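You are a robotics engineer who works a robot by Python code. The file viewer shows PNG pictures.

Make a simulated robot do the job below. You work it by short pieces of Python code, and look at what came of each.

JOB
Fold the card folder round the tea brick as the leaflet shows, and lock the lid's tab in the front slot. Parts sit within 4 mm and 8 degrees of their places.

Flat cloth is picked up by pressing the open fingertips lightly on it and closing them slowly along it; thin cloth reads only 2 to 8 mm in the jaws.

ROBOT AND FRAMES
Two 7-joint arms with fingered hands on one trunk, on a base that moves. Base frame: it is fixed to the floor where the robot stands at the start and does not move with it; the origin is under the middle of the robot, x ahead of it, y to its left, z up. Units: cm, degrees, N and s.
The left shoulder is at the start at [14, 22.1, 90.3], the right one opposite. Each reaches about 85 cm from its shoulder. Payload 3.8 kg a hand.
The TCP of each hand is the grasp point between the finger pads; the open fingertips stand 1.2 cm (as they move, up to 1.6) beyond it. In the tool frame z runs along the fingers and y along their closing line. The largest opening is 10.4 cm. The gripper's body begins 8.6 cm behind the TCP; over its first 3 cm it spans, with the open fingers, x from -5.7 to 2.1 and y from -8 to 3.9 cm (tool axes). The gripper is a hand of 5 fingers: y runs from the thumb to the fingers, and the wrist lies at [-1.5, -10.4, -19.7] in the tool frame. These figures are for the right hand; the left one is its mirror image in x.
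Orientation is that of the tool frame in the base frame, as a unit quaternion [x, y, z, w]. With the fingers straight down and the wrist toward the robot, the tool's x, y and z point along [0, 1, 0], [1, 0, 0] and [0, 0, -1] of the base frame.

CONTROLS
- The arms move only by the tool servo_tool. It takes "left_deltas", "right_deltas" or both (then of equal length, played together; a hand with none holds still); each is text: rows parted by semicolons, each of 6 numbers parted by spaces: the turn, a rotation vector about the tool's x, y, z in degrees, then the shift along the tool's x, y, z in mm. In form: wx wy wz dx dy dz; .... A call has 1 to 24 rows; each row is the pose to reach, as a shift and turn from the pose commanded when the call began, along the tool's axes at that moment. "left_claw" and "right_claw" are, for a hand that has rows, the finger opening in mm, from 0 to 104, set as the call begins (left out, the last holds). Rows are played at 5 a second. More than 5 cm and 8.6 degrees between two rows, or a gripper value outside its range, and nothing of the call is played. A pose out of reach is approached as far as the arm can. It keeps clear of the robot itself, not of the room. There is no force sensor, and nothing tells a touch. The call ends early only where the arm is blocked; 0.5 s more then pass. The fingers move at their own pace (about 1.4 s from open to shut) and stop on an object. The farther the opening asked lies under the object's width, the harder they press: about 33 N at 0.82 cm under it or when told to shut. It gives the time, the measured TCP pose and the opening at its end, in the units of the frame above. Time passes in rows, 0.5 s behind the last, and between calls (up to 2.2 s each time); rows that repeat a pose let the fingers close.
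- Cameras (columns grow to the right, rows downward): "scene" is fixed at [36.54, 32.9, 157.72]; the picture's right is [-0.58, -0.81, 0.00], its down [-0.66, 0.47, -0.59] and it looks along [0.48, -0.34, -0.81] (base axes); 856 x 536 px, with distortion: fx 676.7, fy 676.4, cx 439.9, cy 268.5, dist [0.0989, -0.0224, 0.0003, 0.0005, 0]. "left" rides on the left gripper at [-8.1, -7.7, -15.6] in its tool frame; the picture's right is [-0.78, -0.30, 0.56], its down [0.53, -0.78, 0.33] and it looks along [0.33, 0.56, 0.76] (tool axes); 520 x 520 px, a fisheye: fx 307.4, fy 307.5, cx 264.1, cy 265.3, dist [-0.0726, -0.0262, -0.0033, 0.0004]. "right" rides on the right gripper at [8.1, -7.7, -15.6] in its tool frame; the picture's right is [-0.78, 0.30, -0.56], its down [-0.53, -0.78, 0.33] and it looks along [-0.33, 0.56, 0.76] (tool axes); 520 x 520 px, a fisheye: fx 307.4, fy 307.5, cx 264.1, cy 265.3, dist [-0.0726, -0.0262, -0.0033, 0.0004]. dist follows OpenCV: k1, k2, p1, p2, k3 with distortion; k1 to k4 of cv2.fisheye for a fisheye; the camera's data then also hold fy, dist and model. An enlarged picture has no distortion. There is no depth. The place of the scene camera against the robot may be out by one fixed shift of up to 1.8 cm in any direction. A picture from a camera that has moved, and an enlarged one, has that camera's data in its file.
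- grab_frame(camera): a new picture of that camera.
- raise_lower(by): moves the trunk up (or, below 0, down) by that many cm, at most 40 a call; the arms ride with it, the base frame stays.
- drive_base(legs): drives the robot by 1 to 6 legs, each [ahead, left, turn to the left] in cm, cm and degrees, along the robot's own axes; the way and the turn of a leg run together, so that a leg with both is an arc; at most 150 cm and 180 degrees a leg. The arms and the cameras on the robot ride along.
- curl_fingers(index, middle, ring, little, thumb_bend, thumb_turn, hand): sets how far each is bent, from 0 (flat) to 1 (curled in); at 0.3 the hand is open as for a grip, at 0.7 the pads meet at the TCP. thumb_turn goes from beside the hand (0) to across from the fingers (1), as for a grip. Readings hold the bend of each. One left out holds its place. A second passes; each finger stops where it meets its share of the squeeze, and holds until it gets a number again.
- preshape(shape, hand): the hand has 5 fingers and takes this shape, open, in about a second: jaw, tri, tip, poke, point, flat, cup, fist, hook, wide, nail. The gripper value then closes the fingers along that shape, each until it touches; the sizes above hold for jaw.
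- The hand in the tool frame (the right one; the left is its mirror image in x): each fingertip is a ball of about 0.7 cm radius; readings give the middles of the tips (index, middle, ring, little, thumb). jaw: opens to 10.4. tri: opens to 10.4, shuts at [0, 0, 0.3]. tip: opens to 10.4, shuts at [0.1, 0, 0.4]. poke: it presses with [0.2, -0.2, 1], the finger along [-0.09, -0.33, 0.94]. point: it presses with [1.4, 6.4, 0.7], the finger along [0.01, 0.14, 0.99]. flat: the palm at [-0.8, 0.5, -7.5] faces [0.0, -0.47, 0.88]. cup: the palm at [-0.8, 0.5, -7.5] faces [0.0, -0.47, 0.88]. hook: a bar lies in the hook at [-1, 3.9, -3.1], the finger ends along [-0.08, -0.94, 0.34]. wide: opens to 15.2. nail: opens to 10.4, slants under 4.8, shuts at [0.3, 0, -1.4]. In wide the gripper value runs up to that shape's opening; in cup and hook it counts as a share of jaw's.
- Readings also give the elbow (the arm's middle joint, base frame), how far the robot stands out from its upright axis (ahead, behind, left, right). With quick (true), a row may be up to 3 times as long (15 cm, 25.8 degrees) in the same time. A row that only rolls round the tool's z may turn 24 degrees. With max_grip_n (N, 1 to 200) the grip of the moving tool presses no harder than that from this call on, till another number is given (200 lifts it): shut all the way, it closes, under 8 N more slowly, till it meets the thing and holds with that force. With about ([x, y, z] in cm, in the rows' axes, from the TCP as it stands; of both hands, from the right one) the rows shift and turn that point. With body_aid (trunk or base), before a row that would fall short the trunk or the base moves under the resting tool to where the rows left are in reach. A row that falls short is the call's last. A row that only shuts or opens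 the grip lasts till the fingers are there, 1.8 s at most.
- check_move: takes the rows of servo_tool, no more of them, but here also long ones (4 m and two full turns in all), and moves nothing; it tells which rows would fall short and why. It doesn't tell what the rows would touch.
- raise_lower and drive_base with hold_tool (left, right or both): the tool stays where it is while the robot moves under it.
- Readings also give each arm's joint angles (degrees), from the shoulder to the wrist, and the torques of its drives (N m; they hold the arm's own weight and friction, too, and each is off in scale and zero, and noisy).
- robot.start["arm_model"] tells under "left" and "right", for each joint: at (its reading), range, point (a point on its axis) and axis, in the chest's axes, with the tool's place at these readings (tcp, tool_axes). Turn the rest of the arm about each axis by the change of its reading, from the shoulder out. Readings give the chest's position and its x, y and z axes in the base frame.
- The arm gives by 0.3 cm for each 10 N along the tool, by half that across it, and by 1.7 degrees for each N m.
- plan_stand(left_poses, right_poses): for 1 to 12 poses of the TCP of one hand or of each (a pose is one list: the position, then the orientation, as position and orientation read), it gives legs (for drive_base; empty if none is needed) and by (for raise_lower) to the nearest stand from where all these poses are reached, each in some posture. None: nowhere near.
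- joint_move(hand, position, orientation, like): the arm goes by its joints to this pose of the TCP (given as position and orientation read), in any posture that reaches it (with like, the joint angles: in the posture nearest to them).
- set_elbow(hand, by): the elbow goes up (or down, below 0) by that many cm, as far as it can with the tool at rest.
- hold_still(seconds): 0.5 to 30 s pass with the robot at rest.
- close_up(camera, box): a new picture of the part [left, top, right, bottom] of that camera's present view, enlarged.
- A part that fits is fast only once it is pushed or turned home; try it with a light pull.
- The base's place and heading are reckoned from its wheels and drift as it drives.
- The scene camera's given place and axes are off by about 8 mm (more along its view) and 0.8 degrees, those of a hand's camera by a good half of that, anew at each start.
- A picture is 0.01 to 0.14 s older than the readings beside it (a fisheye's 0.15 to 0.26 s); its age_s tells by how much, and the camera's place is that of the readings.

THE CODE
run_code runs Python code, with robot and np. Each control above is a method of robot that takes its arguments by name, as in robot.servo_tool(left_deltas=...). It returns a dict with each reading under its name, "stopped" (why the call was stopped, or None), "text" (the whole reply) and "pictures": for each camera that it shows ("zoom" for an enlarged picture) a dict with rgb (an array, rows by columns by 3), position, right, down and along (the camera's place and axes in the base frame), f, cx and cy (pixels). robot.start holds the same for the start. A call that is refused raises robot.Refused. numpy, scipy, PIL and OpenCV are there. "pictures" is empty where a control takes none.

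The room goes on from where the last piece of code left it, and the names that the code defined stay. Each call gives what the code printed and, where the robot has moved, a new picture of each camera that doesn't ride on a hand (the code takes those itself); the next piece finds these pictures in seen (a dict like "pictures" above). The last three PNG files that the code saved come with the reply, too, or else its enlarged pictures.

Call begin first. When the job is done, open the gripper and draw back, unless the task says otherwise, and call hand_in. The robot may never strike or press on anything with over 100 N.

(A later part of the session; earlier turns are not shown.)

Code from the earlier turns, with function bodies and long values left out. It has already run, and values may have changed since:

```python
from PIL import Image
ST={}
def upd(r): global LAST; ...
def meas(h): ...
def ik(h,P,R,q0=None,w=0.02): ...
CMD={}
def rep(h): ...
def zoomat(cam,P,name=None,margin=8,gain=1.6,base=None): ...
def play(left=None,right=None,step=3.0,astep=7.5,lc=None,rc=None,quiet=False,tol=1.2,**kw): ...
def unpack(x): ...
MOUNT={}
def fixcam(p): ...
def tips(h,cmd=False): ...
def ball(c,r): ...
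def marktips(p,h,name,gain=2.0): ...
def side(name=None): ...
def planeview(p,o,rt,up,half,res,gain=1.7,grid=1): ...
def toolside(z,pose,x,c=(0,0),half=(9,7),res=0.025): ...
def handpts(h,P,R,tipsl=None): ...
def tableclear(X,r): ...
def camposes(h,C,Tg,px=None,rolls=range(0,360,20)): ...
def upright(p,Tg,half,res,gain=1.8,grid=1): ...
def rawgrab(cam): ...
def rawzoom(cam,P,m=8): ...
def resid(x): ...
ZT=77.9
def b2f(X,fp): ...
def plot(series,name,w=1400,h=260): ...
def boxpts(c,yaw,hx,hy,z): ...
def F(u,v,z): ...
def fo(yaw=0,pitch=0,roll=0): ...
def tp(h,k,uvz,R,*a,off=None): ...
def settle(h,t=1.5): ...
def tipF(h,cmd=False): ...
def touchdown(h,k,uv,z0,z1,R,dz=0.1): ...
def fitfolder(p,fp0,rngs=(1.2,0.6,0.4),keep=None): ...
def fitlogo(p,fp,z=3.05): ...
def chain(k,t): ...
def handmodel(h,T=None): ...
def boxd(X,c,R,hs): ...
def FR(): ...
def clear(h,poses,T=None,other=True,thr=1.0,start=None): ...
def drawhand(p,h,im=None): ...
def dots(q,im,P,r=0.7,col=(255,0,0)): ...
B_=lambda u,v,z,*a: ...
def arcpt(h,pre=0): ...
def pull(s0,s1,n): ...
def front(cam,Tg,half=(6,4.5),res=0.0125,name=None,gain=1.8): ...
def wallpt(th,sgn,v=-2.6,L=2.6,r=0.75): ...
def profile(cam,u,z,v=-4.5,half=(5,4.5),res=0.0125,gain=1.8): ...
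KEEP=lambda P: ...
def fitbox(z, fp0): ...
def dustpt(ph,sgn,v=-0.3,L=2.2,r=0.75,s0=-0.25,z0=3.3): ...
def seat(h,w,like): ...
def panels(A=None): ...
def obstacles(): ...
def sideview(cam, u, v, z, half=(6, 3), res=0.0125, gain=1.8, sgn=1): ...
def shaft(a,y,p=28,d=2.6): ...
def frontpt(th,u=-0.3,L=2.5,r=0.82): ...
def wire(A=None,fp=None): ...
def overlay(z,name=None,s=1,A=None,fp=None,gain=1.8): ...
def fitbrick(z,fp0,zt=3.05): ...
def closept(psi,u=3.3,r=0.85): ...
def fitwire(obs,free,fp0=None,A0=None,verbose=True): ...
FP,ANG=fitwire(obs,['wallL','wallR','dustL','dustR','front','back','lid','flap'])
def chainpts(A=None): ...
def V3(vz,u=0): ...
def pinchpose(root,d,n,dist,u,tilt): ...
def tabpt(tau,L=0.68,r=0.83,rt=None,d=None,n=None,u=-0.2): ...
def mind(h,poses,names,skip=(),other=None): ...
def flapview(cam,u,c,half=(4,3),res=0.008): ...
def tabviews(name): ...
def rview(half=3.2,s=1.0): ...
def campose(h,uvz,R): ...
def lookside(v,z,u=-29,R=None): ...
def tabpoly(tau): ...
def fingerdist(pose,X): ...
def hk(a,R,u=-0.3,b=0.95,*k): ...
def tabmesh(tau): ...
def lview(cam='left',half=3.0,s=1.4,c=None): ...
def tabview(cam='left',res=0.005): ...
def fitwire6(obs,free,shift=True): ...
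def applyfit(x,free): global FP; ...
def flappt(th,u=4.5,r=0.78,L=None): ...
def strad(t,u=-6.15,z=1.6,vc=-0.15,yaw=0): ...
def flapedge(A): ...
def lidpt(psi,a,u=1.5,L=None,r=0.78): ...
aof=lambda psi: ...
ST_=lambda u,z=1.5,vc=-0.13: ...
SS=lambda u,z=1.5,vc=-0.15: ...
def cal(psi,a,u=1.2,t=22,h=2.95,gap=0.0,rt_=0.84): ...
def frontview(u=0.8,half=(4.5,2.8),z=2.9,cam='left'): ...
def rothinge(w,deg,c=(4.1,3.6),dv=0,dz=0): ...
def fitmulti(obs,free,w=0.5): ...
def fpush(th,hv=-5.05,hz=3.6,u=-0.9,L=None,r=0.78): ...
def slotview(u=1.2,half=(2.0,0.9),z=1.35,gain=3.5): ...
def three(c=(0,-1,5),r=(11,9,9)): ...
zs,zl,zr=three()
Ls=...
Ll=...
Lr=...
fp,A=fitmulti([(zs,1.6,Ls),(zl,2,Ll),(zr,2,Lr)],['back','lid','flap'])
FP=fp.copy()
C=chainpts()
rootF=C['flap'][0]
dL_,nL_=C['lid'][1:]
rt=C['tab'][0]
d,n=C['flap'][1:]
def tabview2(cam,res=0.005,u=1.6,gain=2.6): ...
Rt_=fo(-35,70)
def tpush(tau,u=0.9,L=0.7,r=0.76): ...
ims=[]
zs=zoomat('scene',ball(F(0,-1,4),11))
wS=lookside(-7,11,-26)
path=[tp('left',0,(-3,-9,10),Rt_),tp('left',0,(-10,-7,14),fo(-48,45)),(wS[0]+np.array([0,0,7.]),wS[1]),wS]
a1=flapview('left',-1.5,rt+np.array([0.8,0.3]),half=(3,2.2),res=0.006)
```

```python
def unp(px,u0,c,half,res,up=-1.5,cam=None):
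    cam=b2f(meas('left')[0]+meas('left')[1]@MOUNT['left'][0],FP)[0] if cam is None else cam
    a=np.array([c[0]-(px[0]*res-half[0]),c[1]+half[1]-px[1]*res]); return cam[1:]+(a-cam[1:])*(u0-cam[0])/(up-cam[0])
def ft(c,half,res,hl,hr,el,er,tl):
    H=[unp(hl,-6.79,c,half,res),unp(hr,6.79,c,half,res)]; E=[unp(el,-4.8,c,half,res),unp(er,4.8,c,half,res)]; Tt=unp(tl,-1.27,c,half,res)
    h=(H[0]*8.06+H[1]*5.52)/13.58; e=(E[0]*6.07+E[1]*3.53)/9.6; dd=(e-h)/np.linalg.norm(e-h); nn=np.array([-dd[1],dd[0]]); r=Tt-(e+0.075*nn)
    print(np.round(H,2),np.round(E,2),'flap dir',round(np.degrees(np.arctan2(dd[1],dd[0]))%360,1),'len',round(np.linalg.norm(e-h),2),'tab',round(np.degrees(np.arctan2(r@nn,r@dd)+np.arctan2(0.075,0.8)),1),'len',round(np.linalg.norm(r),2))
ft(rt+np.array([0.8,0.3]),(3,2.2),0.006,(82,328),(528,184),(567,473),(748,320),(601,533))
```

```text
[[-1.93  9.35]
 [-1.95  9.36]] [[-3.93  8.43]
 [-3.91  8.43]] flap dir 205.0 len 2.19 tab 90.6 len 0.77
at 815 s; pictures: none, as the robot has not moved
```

```python
wpre=tp('left',0,np.array(tpush(78,0.3))+[0,-0.45,-0.1],Rt_,0.5)
path=[(wS[0]+np.array([0,0,7.]),wS[1]),tp('left',0,(-10,-7,14),fo(-48,45)),tp('left',0,(-3,-9,10),Rt_),tp('left',0,(0,-6.5,7.5),Rt_),wpre]
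play(left=path); settle('left',0.5); ims=[]
play(left=[tp('left',0,tpush(t,0.6),Rt_,0.25) for t in(78,86,94,102,110,116)],quiet=True); upd(robot.hold_still(seconds=0.7)); ims.append(tabview2('right'))
play(left=[wpre],quiet=True); upd(robot.hold_still(seconds=0.7)); ims.append(tabview2('right'))
Image.fromarray(np.vstack(ims)).save('a.png')
```

```text
left T [ 60.44 -15.15  79.3 ] err [ 0.16 -0.08 -0.08] rot [-0.14  0.18  0.09] open 9.6 q [   1.    3.   -7.   85.  134.  -42. -130.]
left [-1.38  6.23  0.    0.87 -0.68 -5.78  2.41 -0.87 -6.27  3.73 -0.95 -6.81 -1.75  3.1  -2.74]
right tip depth px below root centre {80: 151, 90: 139, 100: 122, 110: 102}
right tip depth px below root centre {80: 151, 90: 139, 100: 122, 110: 102}
at 824 s; pictures: scene, a.png
```

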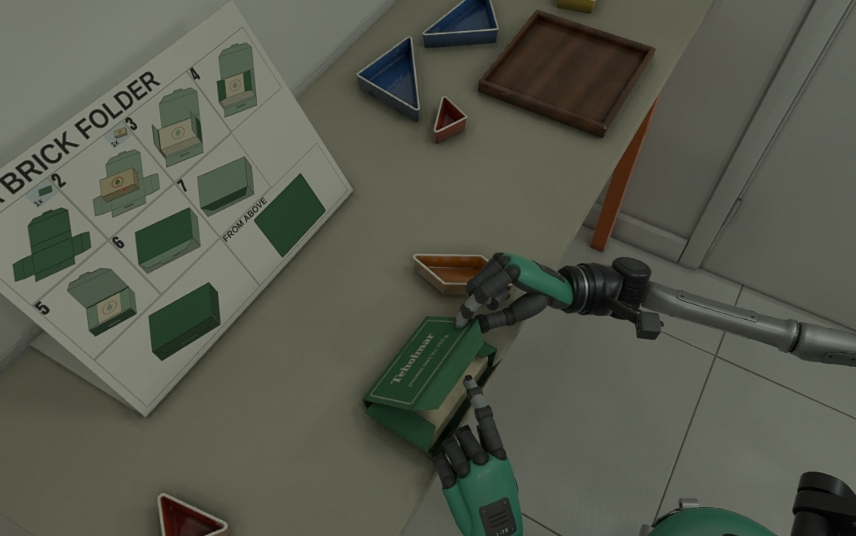

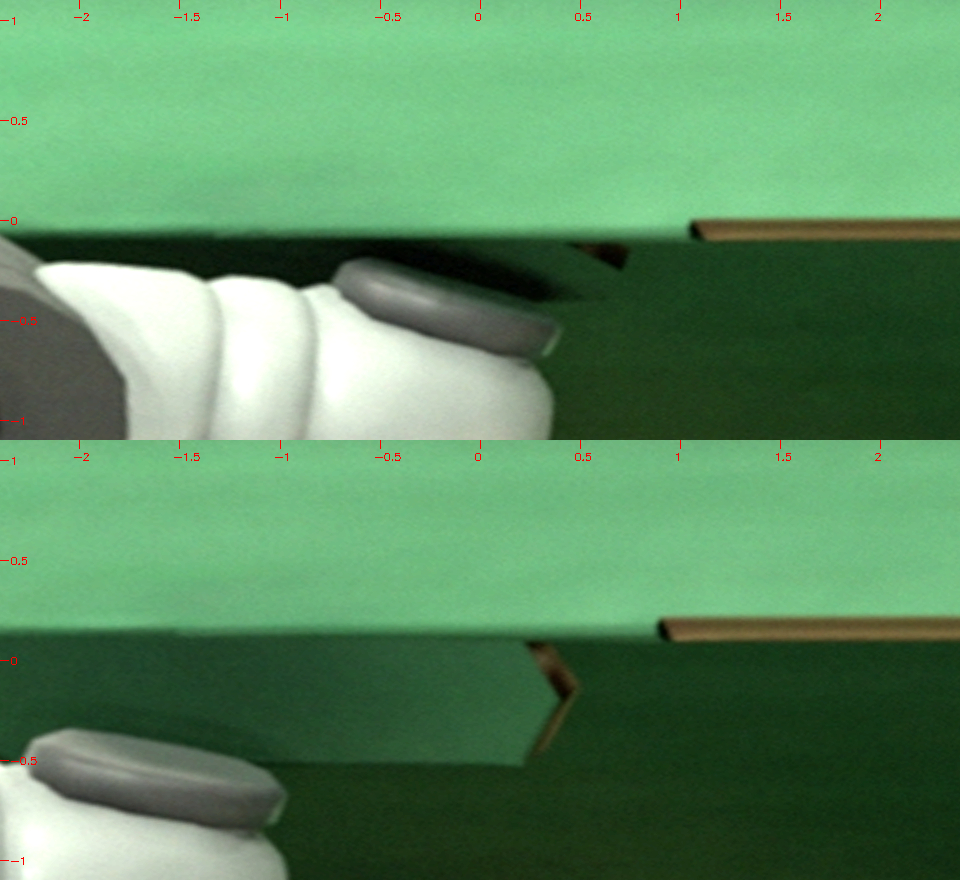

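```python
ims=[]
play(left=[tp('left',0,tpush(t,0.5,L=0.72),Rt_,0.25) for t in(78,88,98,108,116,122,127)],quiet=True); upd(robot.hold_still(seconds=0.7)); ims.append(tabview2('right'))
play(left=[tp('left',0,tpush(100,0.5,L=0.85),Rt_,0.25),wpre],quiet=True); upd(robot.hold_still(seconds=0.7)); ims.append(tabview2('right'))
Image.fromarray(np.vstack(ims)).save('a.png')
```

```text
right tip depth px below root centre {80: 151, 90: 139, 100: 122, 110: 102}
right tip depth px below root centre {80: 151, 90: 139, 100: 122, 110: 102}
at 829 s; pictures: scene, a.png
```

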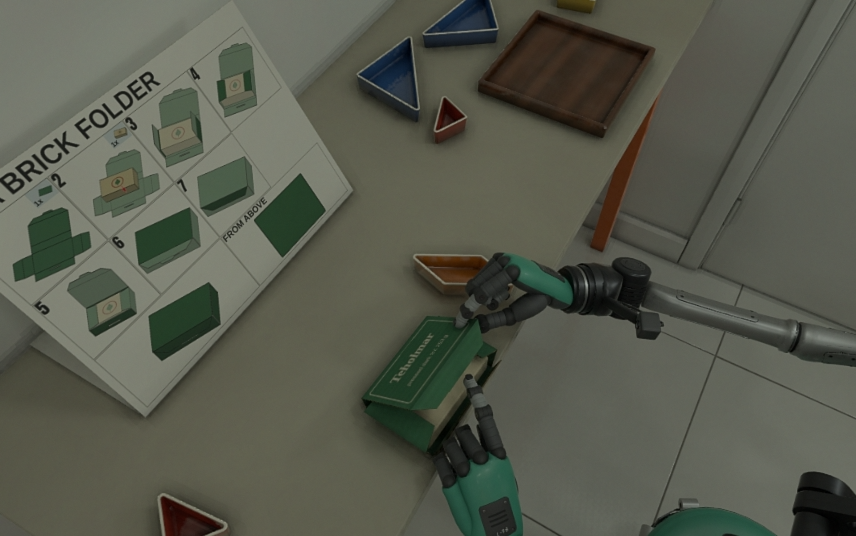

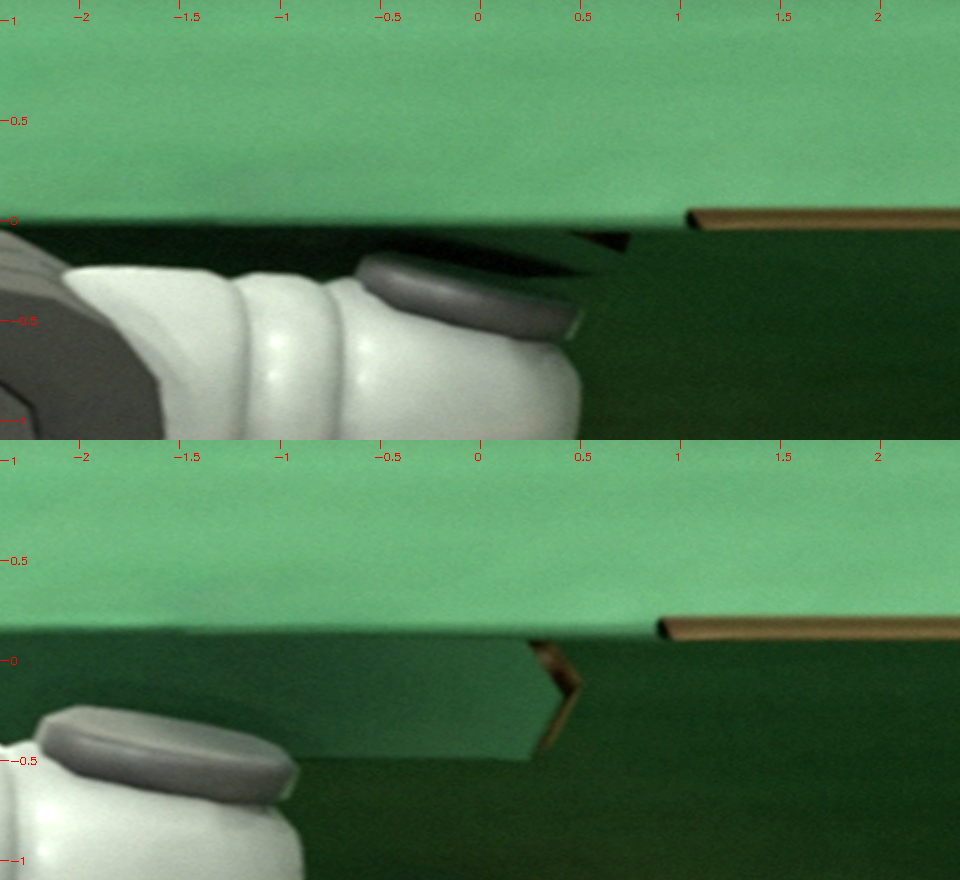

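```python
ims=[]
play(left=[tp('left',0,tpush(t,0.5,L=0.72),Rt_,0.25) for t in(78,88,98,108,116,123,130,136)],quiet=True); upd(robot.hold_still(seconds=0.7)); ims.append(tabview2('right'))
play(left=[tp('left',0,tpush(105,0.5,L=0.85),Rt_,0.25),wpre],quiet=True); upd(robot.hold_still(seconds=0.7)); ims.append(tabview2('right'))
Image.fromarray(np.vstack(ims)).save('a.png'); zs=zoomat('scene',ball(F(0,-1,4),11)); overlay(zs,'b.png',1.4)
```

```text
right tip depth px below root centre {80: 151, 90: 139, 100: 122, 110: 102}
right tip depth px below root centre {80: 151, 90: 139, 100: 122, 110: 102}
at 834 s; pictures: scene, a.png, b.png
```

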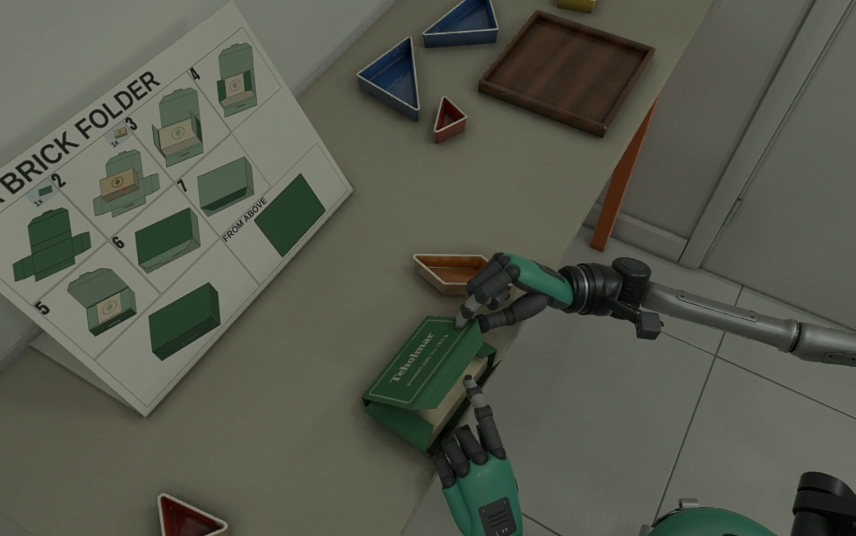

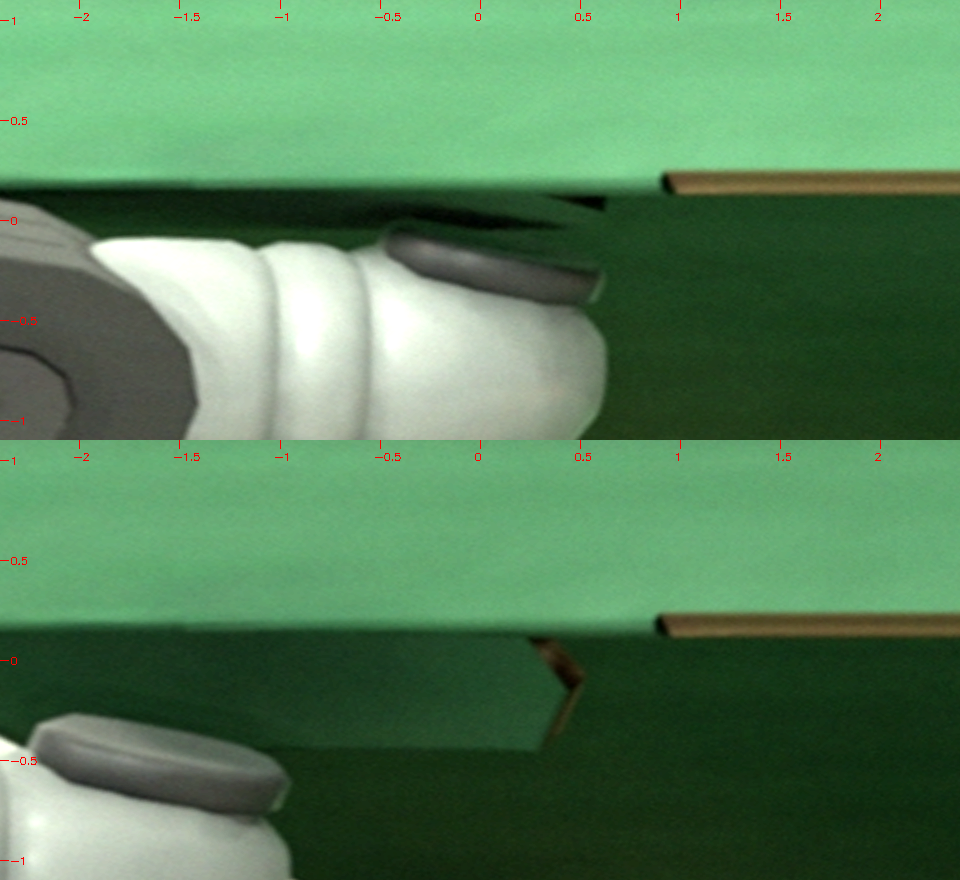

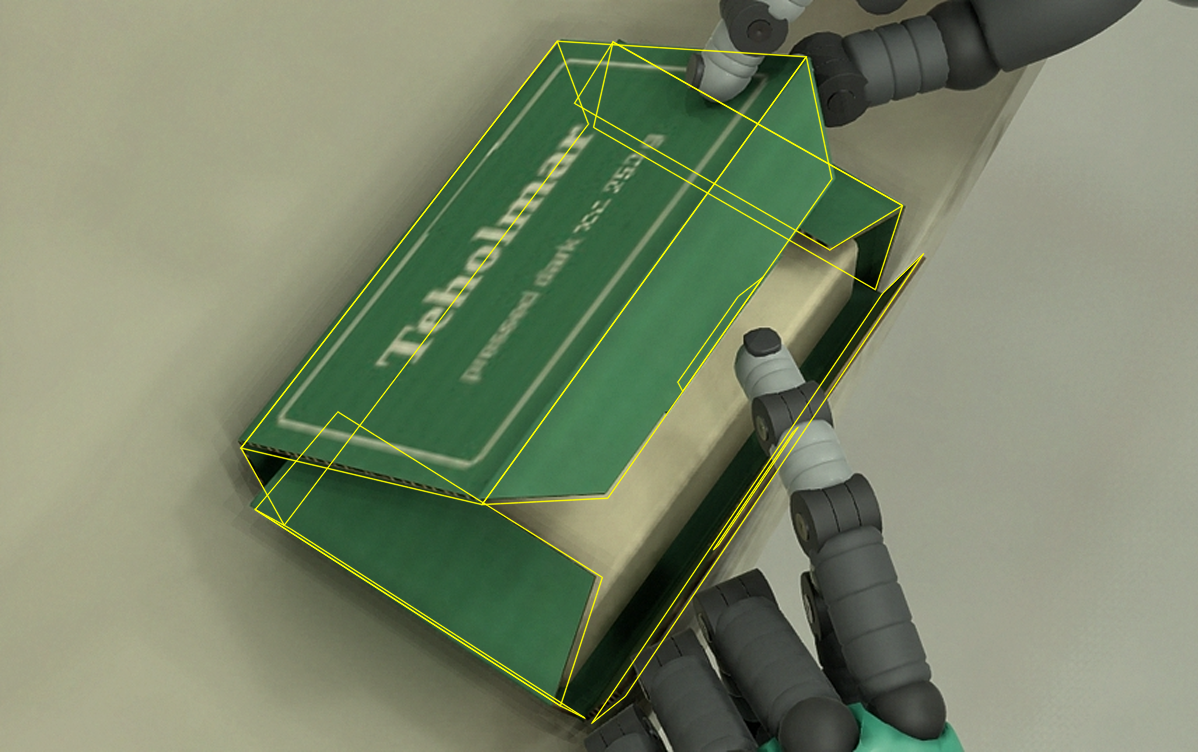

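```python
p=F(0.05,0.05,0); FP=np.array([p[0],p[1],FP[2]-0.45,ZT]); ANG['tab']=97
root=rootF+np.array([-0.03,0.02]); d,n=dL_,nL_
def flappt(th,u=4.7,r=0.78,L=None):
    t=np.radians(th); L=1.9-0.45*max(th-65,0)/70 if L is None else L; c=root+d*(L*np.cos(t)+r*np.sin(t))+n*(L*np.sin(t)-r*np.cos(t)); return (u,*c)
Xc,rc_,labc=handmodel('right'); Xc=CMD['right'][0]+Xc@CMD['right'][1].T
X0,r0,lab0=handmodel('left'); f0=ANG['flap']
for yaw,pit in((-45,25),(-40,40),(-35,50)):
    out=[]
    for th in(65,90,115,135):
        w=tp('left',0,flappt(th),fo(yaw,pit)); X=w[0]+X0@w[1].T; D=np.linalg.norm(X[:,None]-Xc[None],axis=2)-r0[:,None]-rc_[None]; j,k=np.unravel_index(D.argmin(),D.shape); ANG['flap']=th
        out.append((round(float(D.min()),2),labc[k],float(mind('left',[w],['lid','flap'],skip=('i3',))[0]),float(mind('left',[w],['dustL','wallL','front','brick'],skip=('i3',))[0])))
    print(yaw,pit,out)
ANG['flap']=f0; print([np.round(flappt(t),2) for t in(65,90,115,135)])
```

```text
-45 25 [(1.58, 't2', 1.61, 5.89), (1.03, 't2', 1.29, 5.1), (0.61, 't2', 0.73, 4.48), (0.45, 't3', 0.19, 4.19)]
-40 40 [(1.58, 't2', 1.45, 4.54), (1.02, 't2', 1.43, 3.79), (0.61, 't2', 1.01, 3.11), (0.44, 't3', 0.52, 2.7)]
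-35 50 [(1.58, 't2', 1.52, 3.78), (1.02, 't2', 1.51, 2.98), (0.6, 't2', 1.2, 2.28), (0.44, 't3', 0.78, 1.91)]
[array([ 4.7 , -3.95,  9.25]), array([ 4.7 , -3.61,  8.52]), array([ 4.7 , -3.05,  8.04]), array([ 4.7 , -2.53,  7.86])]
at 834 s; pictures: none, as the robot has not moved
```

```python
Rb2=fo(-38,45)
path=[tp('left',0,(0.5,-7,8.5),Rt_),tp('left',0,(3.5,-6,11),Rb2),tp('left',0,flappt(48),Rb2,0.7)]; clear('left',path); play(left=path); settle('left',0.5)
play(left=[tp('left',0,flappt(th),Rb2) for th in np.arange(55,121,5)]); upd(robot.hold_still(seconds=0.6))
ANG['flap']=120; print(ST['right_fingertips'][0],ST['right_fingertips'][4],tipF('left')[0])
z=zoomat('scene',ball(F(0,-1,6),10)); overlay(z,'a.png',1.2)
z=zoomat('right',ball(F(1,-2,6.5),7)); overlay(z,'b.png',1.8)
```

```text
left clearance {('flap', 'i3'): 0.97, ('flap', 'i3T'): 0.58, ('other t2', 'i3T'): 1.95}
left T [ 59.55 -18.14  83.24] err [ 0.09 -0.06 -0.11] rot [-0.07  0.02  0.07] open 9.58 q [ 34.  47. -60. 109. 138.  11. -91.]
left [-1.4   6.23  0.04  0.87 -0.68 -5.78  2.6  -0.88 -6.31  3.73 -0.95 -6.81 -1.75  3.1  -2.74]
left T [ 60.54 -18.12  81.59] err [ 0.1  -0.01  0.09] rot [-0.34 -0.23 -0.14] open 0.0 q [ 30.  43. -56. 104. 133.   7. -90.]
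[0.07, 0.72, 0.3] [0.04, -0.54, 0.27] [ 4.82 -2.78  8.22]
at 841 s; pictures: scene, a.png, b.png
```

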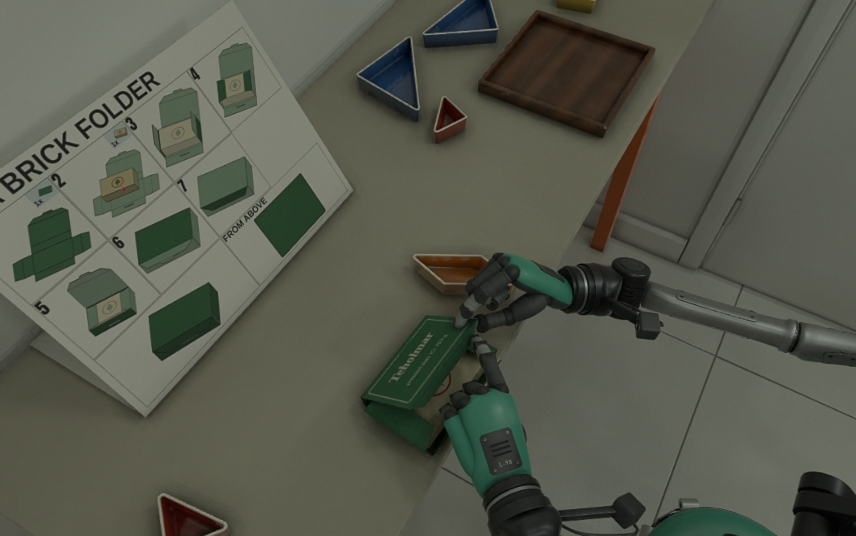

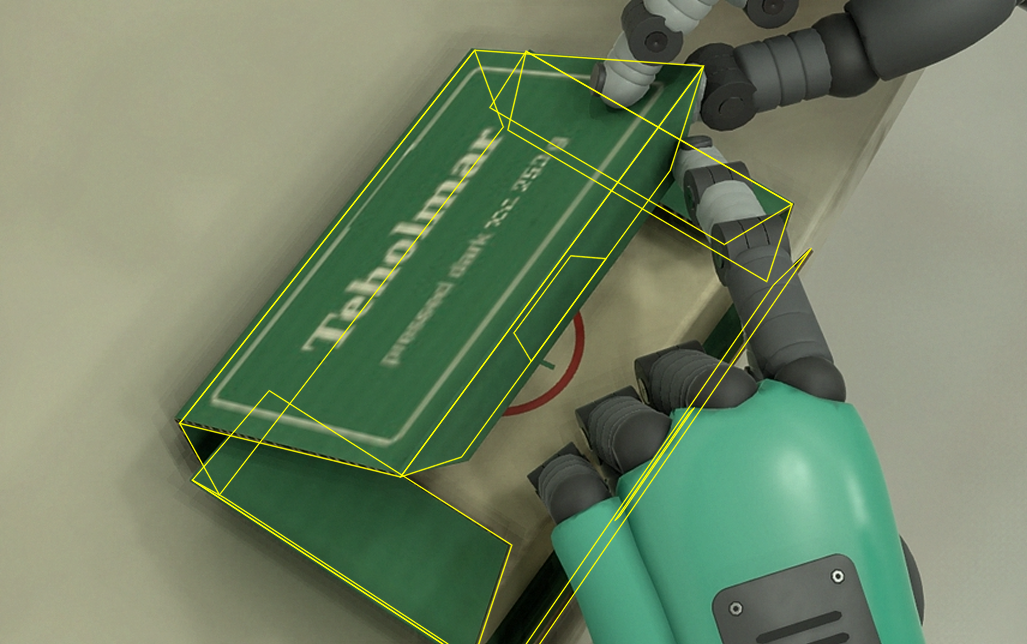

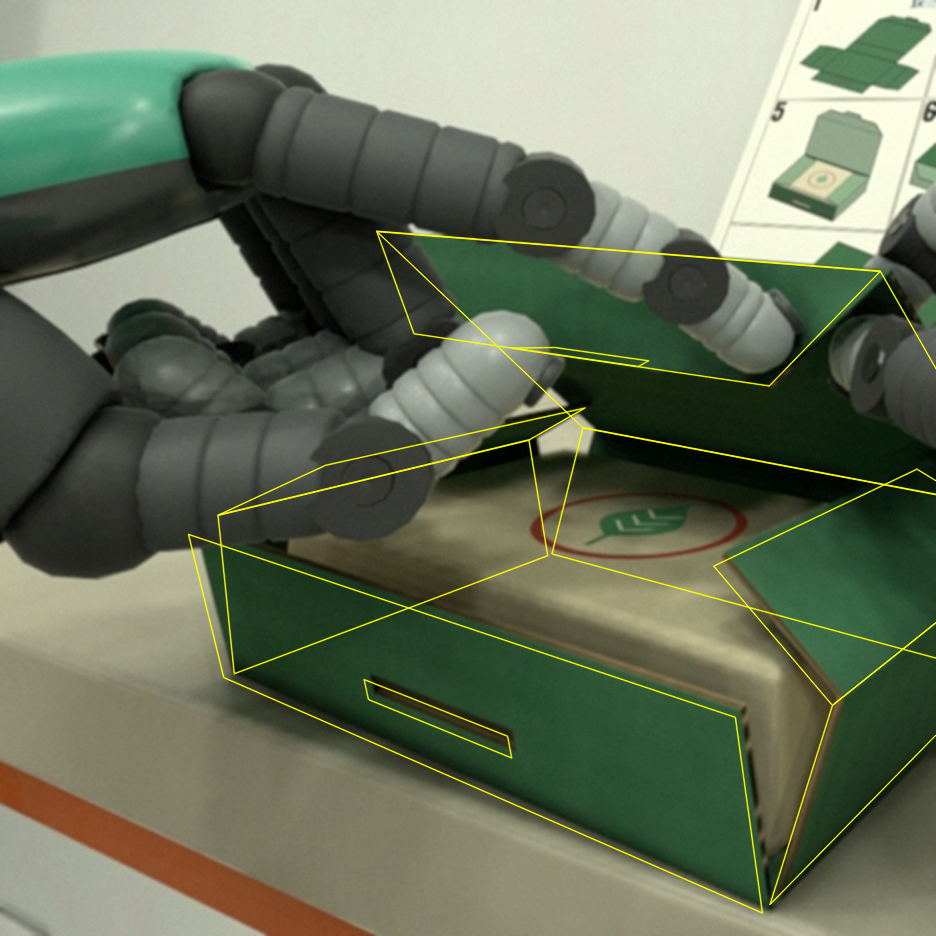

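```python
play(left=[tp('left',0,flappt(th),Rb2) for th in (124,128,132,136)]); upd(robot.hold_still(seconds=0.8))
ANG['flap']=133; z=zoomat('scene',ball(F(0,-1,6),10)); overlay(z,'b.png',1.2)
play(left=[tp('left',0,flappt(th),Rb2) for th in np.arange(128,70,-8)],quiet=True); ANG['flap']=95
path=[tp('left',0,(3,-6.5,10.5),Rb2),tp('left',0,(-10,-7,15),fo(-48,40)),(wS[0]+np.array([0,0,7.]),wS[1]),wS]; clear('left',path,thr=1.2)
play(left=path); upd(robot.hold_still(seconds=0.6))
cc=root+np.array([-0.6,-0.7]); a1=flapview('left',-1.5,cc,half=(3,2.2),res=0.006); Image.fromarray(a1).save('a.png')
```

```text
left T [ 60.83 -18.16  81.25] err [-0.03 -0.02 -0.12] rot [-0.23 -0.21 -0.12] open 9.61 q [ 30.  43. -56. 103. 133.   7. -90.]
left clearance {('other t2', 'i3T'): 2.28}
left T [74.64 -0.36 79.04] err [-0.01 -0.28 -0.2 ] rot [-0.1  -0.04  0.12] open 0.0 q [ 61.  28. -46.  34. 124. -60. -93.]
at 849 s; pictures: scene, b.png, a.png
```

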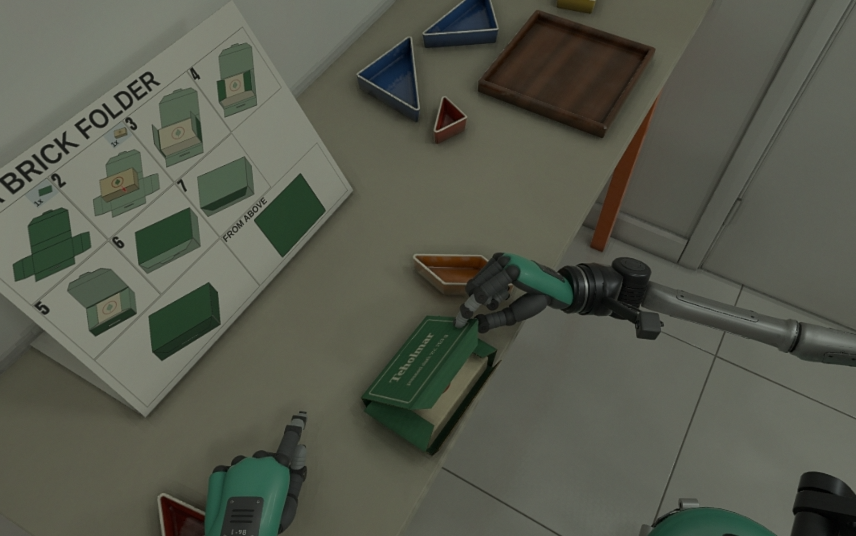

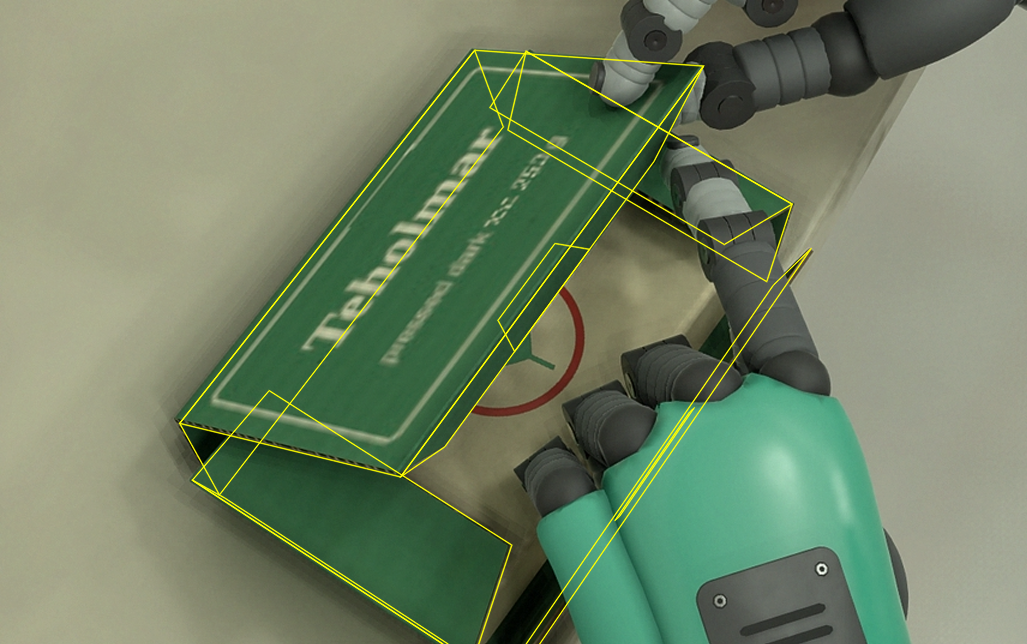

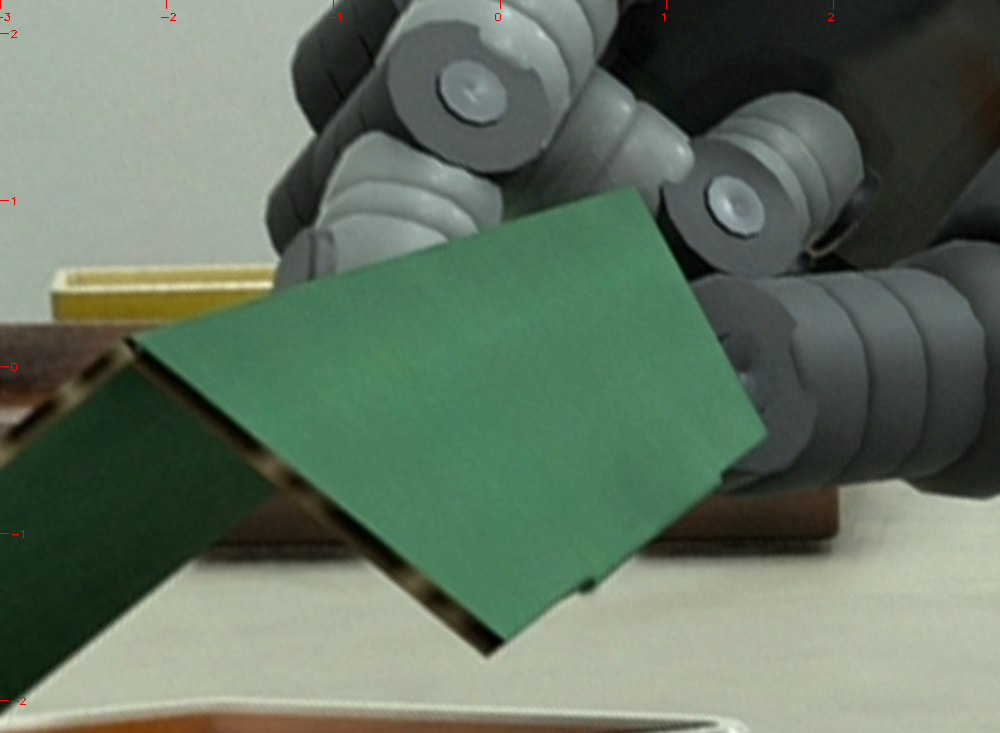

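```python
ft(cc,(3,2.2),0.006,(138,338),(636,189),(505,641),(767,433),(585,593))
print(np.degrees(np.arctan2(108,125)))
```

```text
[[-1.84  9.29]
 [-1.98  9.35]] [[-3.17  7.56]
 [-3.3   7.6 ]] flap dir 232.9 len 2.19 tab 79.7 len 0.3
40.827015523920494
at 849 s; pictures: none, as the robot has not moved
```

```python
ANG.update(back=74,lid=66.5,flap=92.5)
hF=np.array([-1.87,9.27])
def flapmesh(dirn):
    t=np.radians(dirn); e=np.array([np.cos(t),np.sin(t)]); P=[]
    for l in np.linspace(0,2.21,12):
        hw=6.79-0.9*l
        for u in np.linspace(-hw,-2,10): P.append(F(u,*(hF+e*l)))
    return np.array(P)
eF=np.array([np.cos(np.radians(233)),np.sin(np.radians(233))]); nF=np.array([-eF[1],eF[0]])
def hk2(b,R,u=-4.6,L=1.9,*k): return tp('left',0,(u,*(hF+eF*L+nF*b)),R,*k)
for yaw,pit,ro in((-70,65,0),(-85,60,0),(-85,50,0),(-100,55,0),(-80,60,25),(-80,60,-25),(-70,70,-30),(-70,70,30)):
    R=fo(yaw,pit,ro); bb=np.arange(3,-0.5,-0.02); r=[]
    for dirn in(233,219):
        M=flapmesh(dirn); ds=np.array([fingerdist(hk2(b,R),M) for b in bb])-0.075; r.append(float(bb[np.argmax(ds<0)].round(2)))
    ws=[hk2(r[0]+0.3,R),hk2(r[1],R)]; q,e=ik('left',*ws[0][:2])
    print(yaw,pit,ro,r,'lid',mind('left',ws,['lid'])[0],'others',mind('left',ws,['dustL','wallL','front','brick','table'])[0],q.round(),round(e,1))
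```

```text
-70 65 0 [1.12, 0.7] lid 0.7 others -5.03 [  44.   19.  -30.   34.  143.  -81. -118.] 0.0
-85 60 0 [1.02, 0.7] lid 0.17 others -2.87 [  61.   14.  -46.   11.  143.  -96. -119.] 2.2
-85 50 0 [1.38, 1.22] lid -0.29 others 1.39 [  64.   14.  -46.   11.  135.  -93. -116.] 0.7
-100 55 0 [0.94, 0.78] lid -0.42 others -0.59 [  67.   13.  -60.   11.  146. -101. -117.] 5.6
-80 60 25 [1.18, 0.8] lid 0.7 others -1.32 [  61.   13.  -38.   11.  137.  -95. -143.] 1.2
-80 60 -25 [0.92, 0.58] lid 0.12 others -3.61 [ 51.  18. -37.  26. 140. -87. -92.] 0.0
-70 70 -30 [0.92, 0.5] lid 0.72 others -1.76 [ 32.  22. -29.  50. 150. -69. -91.] 0.0
-70 70 30 [1.06, 0.62] lid 1.13 others -4.6 [  58.   13.  -33.   11.  141.  -96. -151.] 1.3
at 849 s; pictures: none, as the robot has not moved
```

```python
res=[]
for yaw in(-45,-55,-62):
 for pit in(58,66,74):
  for ro in(0,-30,-55):
   for u_,L_ in((-4.6,1.9),(-5.2,1.7)):
    R=fo(yaw,pit,ro); bb=np.arange(3,-0.5,-0.03); r=[]
    for dirn in(233,219):
        M=flapmesh(dirn); ds=np.array([fingerdist(hk2(b,R,u_,L_),M) for b in bb])-0.075; r.append(float(bb[np.argmax(ds<0)].round(2)))
    ws=[hk2(r[0]+0.3,R,u_,L_),hk2(r[1],R,u_,L_)]; a=mind('left',ws,['lid'])[0]; b=mind('left',ws,['dustL','wallL','front','brick'])[0]; c=mind('left',ws,['table'])[0]
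    if min(a,b,c)>0.2: q,e=ik('left',*ws[0][:2]); print(yaw,pit,ro,u_,r,a,b,c,q.round(),round(e,1))
```

```text
-45 58 0 -5.2 [1.32, 0.96] 0.67 0.78 2.84 [  14.   26.  -17.   82.  135.  -40. -110.] 0.0
-45 58 -30 -4.6 [1.38, 0.96] 0.76 0.98 1.16 [ 12.  27. -22.  84. 143. -34. -87.] 0.0
-45 58 -30 -5.2 [1.08, 0.69] 0.58 1.39 1.5 [ 12.  28. -21.  85. 143. -34. -87.] 0.0
-45 58 -55 -4.6 [1.08, 0.66] 0.89 0.56 0.6 [ 11.  32. -27.  89. 152. -27. -69.] 0.0
-45 58 -55 -5.2 [0.9, 0.51] 0.7 1.09 0.83 [ 11.  32. -27.  89. 153. -27. -68.] 0.0
-45 66 0 -5.2 [1.11, 0.72] 0.9 0.3 2.08 [  15.   19.  -13.   73.  140.  -49. -120.] 0.0
-45 66 -30 -4.6 [1.26, 0.81] 1.01 0.36 0.3 [  9.  18. -15.  80. 145. -39. -97.] 0.0
-45 66 -30 -5.2 [0.99, 0.6] 0.82 0.93 0.62 [  9.  19. -15.  80. 145. -39. -96.] 0.0
-45 66 -55 -4.6 [1.11, 0.63] 1.11 0.26 0.21 [  5.  21. -19.  88. 151. -28. -76.] 0.0
-45 66 -55 -5.2 [0.9, 0.51] 0.92 0.65 0.46 [  5.  22. -19.  89. 151. -28. -76.] 0.0
-55 58 0 -4.6 [1.53, 1.14] 0.74 0.3 0.96 [  24.   28.  -24.   70.  139.  -51. -110.] 0.0
-55 58 0 -5.2 [1.17, 0.84] 0.56 0.94 1.33 [  24.   29.  -23.   71.  140.  -52. -110.] 0.0
-55 58 -30 -4.6 [1.2, 0.84] 0.6 1.08 1.27 [ 21.  31. -28.  75. 146. -45. -85.] 0.0
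-55 58 -30 -5.2 [0.96, 0.63] 0.42 1.64 1.57 [ 21.  32. -28.  75. 147. -45. -85.] 0.0
-55 58 -55 -4.6 [0.99, 0.57] 0.71 0.72 0.46 [ 20.  36. -34.  81. 154. -38. -65.] 0.0
-55 58 -55 -5.2 [0.81, 0.45] 0.52 1.35 0.73 [ 20.  37. -33.  81. 155. -39. -65.] 0.0
-55 66 -30 -4.6 [1.11, 0.69] 0.85 0.56 0.39 [ 18.  24. -22.  71. 148. -49. -93.] 0.0
-55 66 -30 -5.2 [0.9, 0.54] 0.66 0.98 0.67 [ 18.  25. -22.  72. 149. -49. -92.] 0.0
-62 58 -30 -4.6 [1.11, 0.75] 0.44 1.3 0.22 [ 28.  31. -32.  67. 147. -54. -84.] 0.0
-62 58 -30 -5.2 [0.9, 0.57] 0.31 1.92 0.43 [ 28.  32. -32.  67. 147. -55. -84.] 0.0
-62 58 -55 -4.6 [0.9, 0.48] 0.56 0.96 0.52 [ 27.  36. -38.  73. 153. -47. -62.] 0.0
-62 58 -55 -5.2 [0.78, 0.42] 0.39 1.59 0.75 [ 27.  37. -38.  73. 154. -48. -62.] 0.0
at 849 s; pictures: none, as the robot has not moved
```

```python
def flapang(cam='right',res=0.006):
    z=zoomat(cam,ball(F(3,hF[0]-0.7,hF[1]-0.8),2.6)); c=b2f(z['position'],FP)[0]; w=c[1:]-hF; w/=np.linalg.norm(w); e=np.array([w[1],-w[0]]); e*=np.sign(e[1])
    im=planeview(z,F(2.5,*(hF-e*0.9)),FR()[:,0],V3(e),(2.2,1.5),res,2.2,grid=0.5)
    g=im[:,int(2.0/res):int(2.6/res)].mean(1).astype(float); gr=(g[:,1]>1.35*g[:,0])&(g[:,1]>110); i=np.where(gr[30:])[0]+30; top=i[0]; bot=top+np.argmin(gr[top:])
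    D=np.linalg.norm(c[1:]-hF); ang=np.degrees(np.arctan2(w[1],w[0]))%360; hh=(bot-top)*res
    from scipy.optimize import brentq
    f=lambda t:(2.21*np.sin(np.radians(t-ang))-0.075*np.cos(np.radians(t-ang)))*D/(D-2.21*np.cos(np.radians(t-ang)))+0.075-hh
    try: t=brentq(f,ang,ang+80)
    except Exception: t=np.nan
    print('height',round(hh,3),'flap dir',round(t,1)); return im,t
Rk=fo(-48,58,-30); U_,L_=-5.0,1.75
i0,t0=flapang()
path=[(wS[0]+np.array([0,0,7.]),wS[1]),tp('left',0,(-13,-7,13),Rk),hk2(1.5,Rk,-9.0,L_+0.5),hk2(1.6,Rk,U_,L_,0.8)]; clear('left',path,thr=0.9)
play(left=path); settle('left',0.6); i1,t1=flapang()
Image.fromarray(np.vstack([i0,i1])).save('a.png'); z=zoomat('scene',ball(F(-2,-1,6),10)); overlay(z,'b.png',1.2)
```

```text
height 1.986 flap dir 229.8
left clearance {('flap', 'i3'): 0.21, ('lid', 'i2'): 0.57, ('lid', 'i3'): 0.73, ('flap', 'i2'): 0.12, ('flap', 'i3T'): 0.85}
left T [ 61.68 -10.86  79.44] err [ 0.1  -0.09 -0.11] rot [0.24 0.13 0.04] open 0.0 q [ 13.  24. -16.  82. 132. -40. -80.]
left [-1.42  6.29  0.05  0.87 -0.68 -5.78  2.6  -0.88 -6.31  3.73 -0.95 -6.81 -1.75  3.1  -2.74]
height 1.992 flap dir 230.1
at 854 s; pictures: scene, a.png, b.png
```

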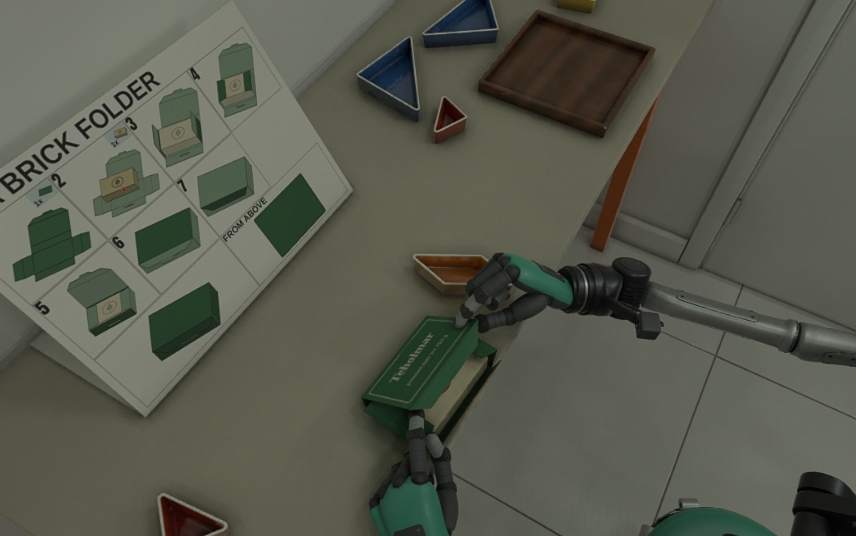

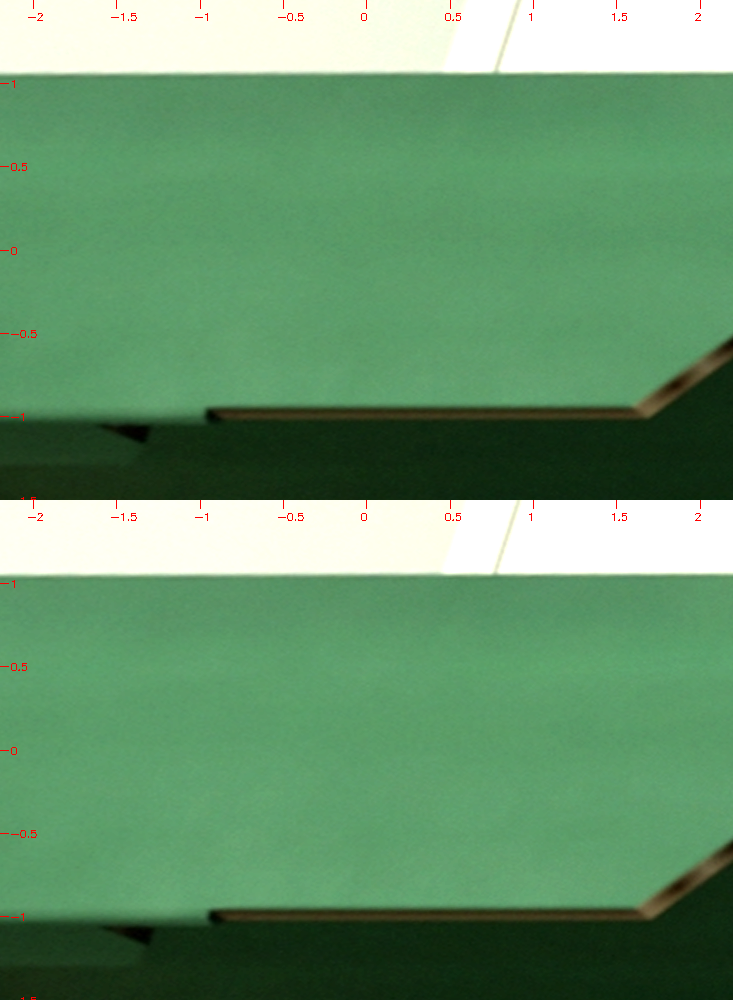

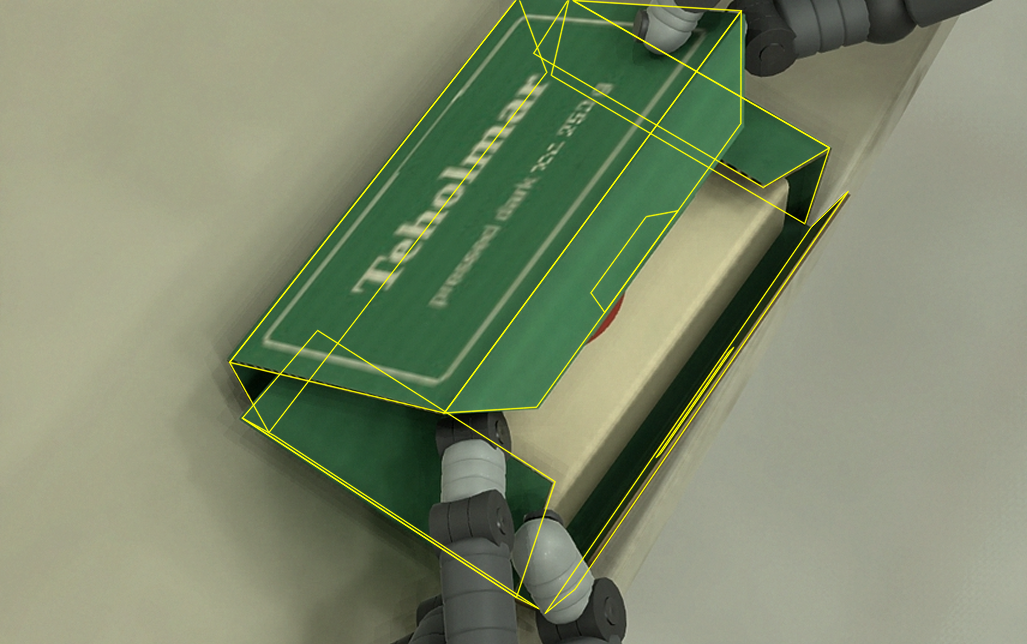

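```python
b=1.35; t=t1
while t>t1-13 and b>0.35:
    b-=0.1 if t>t1-7 else 0.06; play(left=[hk2(b,Rk,U_,L_)],quiet=True); upd(robot.hold_still(seconds=0.5)); print(round(b,2),end=' '); i0,t=flapang()
play(left=[hk2(1.5,Rk,U_,L_,0.3)],quiet=True); upd(robot.hold_still(seconds=0.8)); i1,t=flapang()
ANG['flap']=92.5+t-t1
Image.fromarray(np.vstack([i0,i1])).save('a.png'); z=zoomat('scene',ball(F(0,-1,6),10)); overlay(z,'b.png',1.2)
```

```text
1.25 height 1.992 flap dir 230.1
1.15 height 1.992 flap dir 230.1
1.05 height 1.944 flap dir 227.9
0.95 height 1.854 flap dir 224.1
0.85 height 1.806 flap dir 222.3
0.79 height 1.8 flap dir 222.0
0.73 height 1.758 flap dir 220.5
0.67 height 1.698 flap dir 218.4
0.61 height 1.656 flap dir 217.0
height 1.734 flap dir 219.6
at 864 s; pictures: scene, a.png, b.png
```

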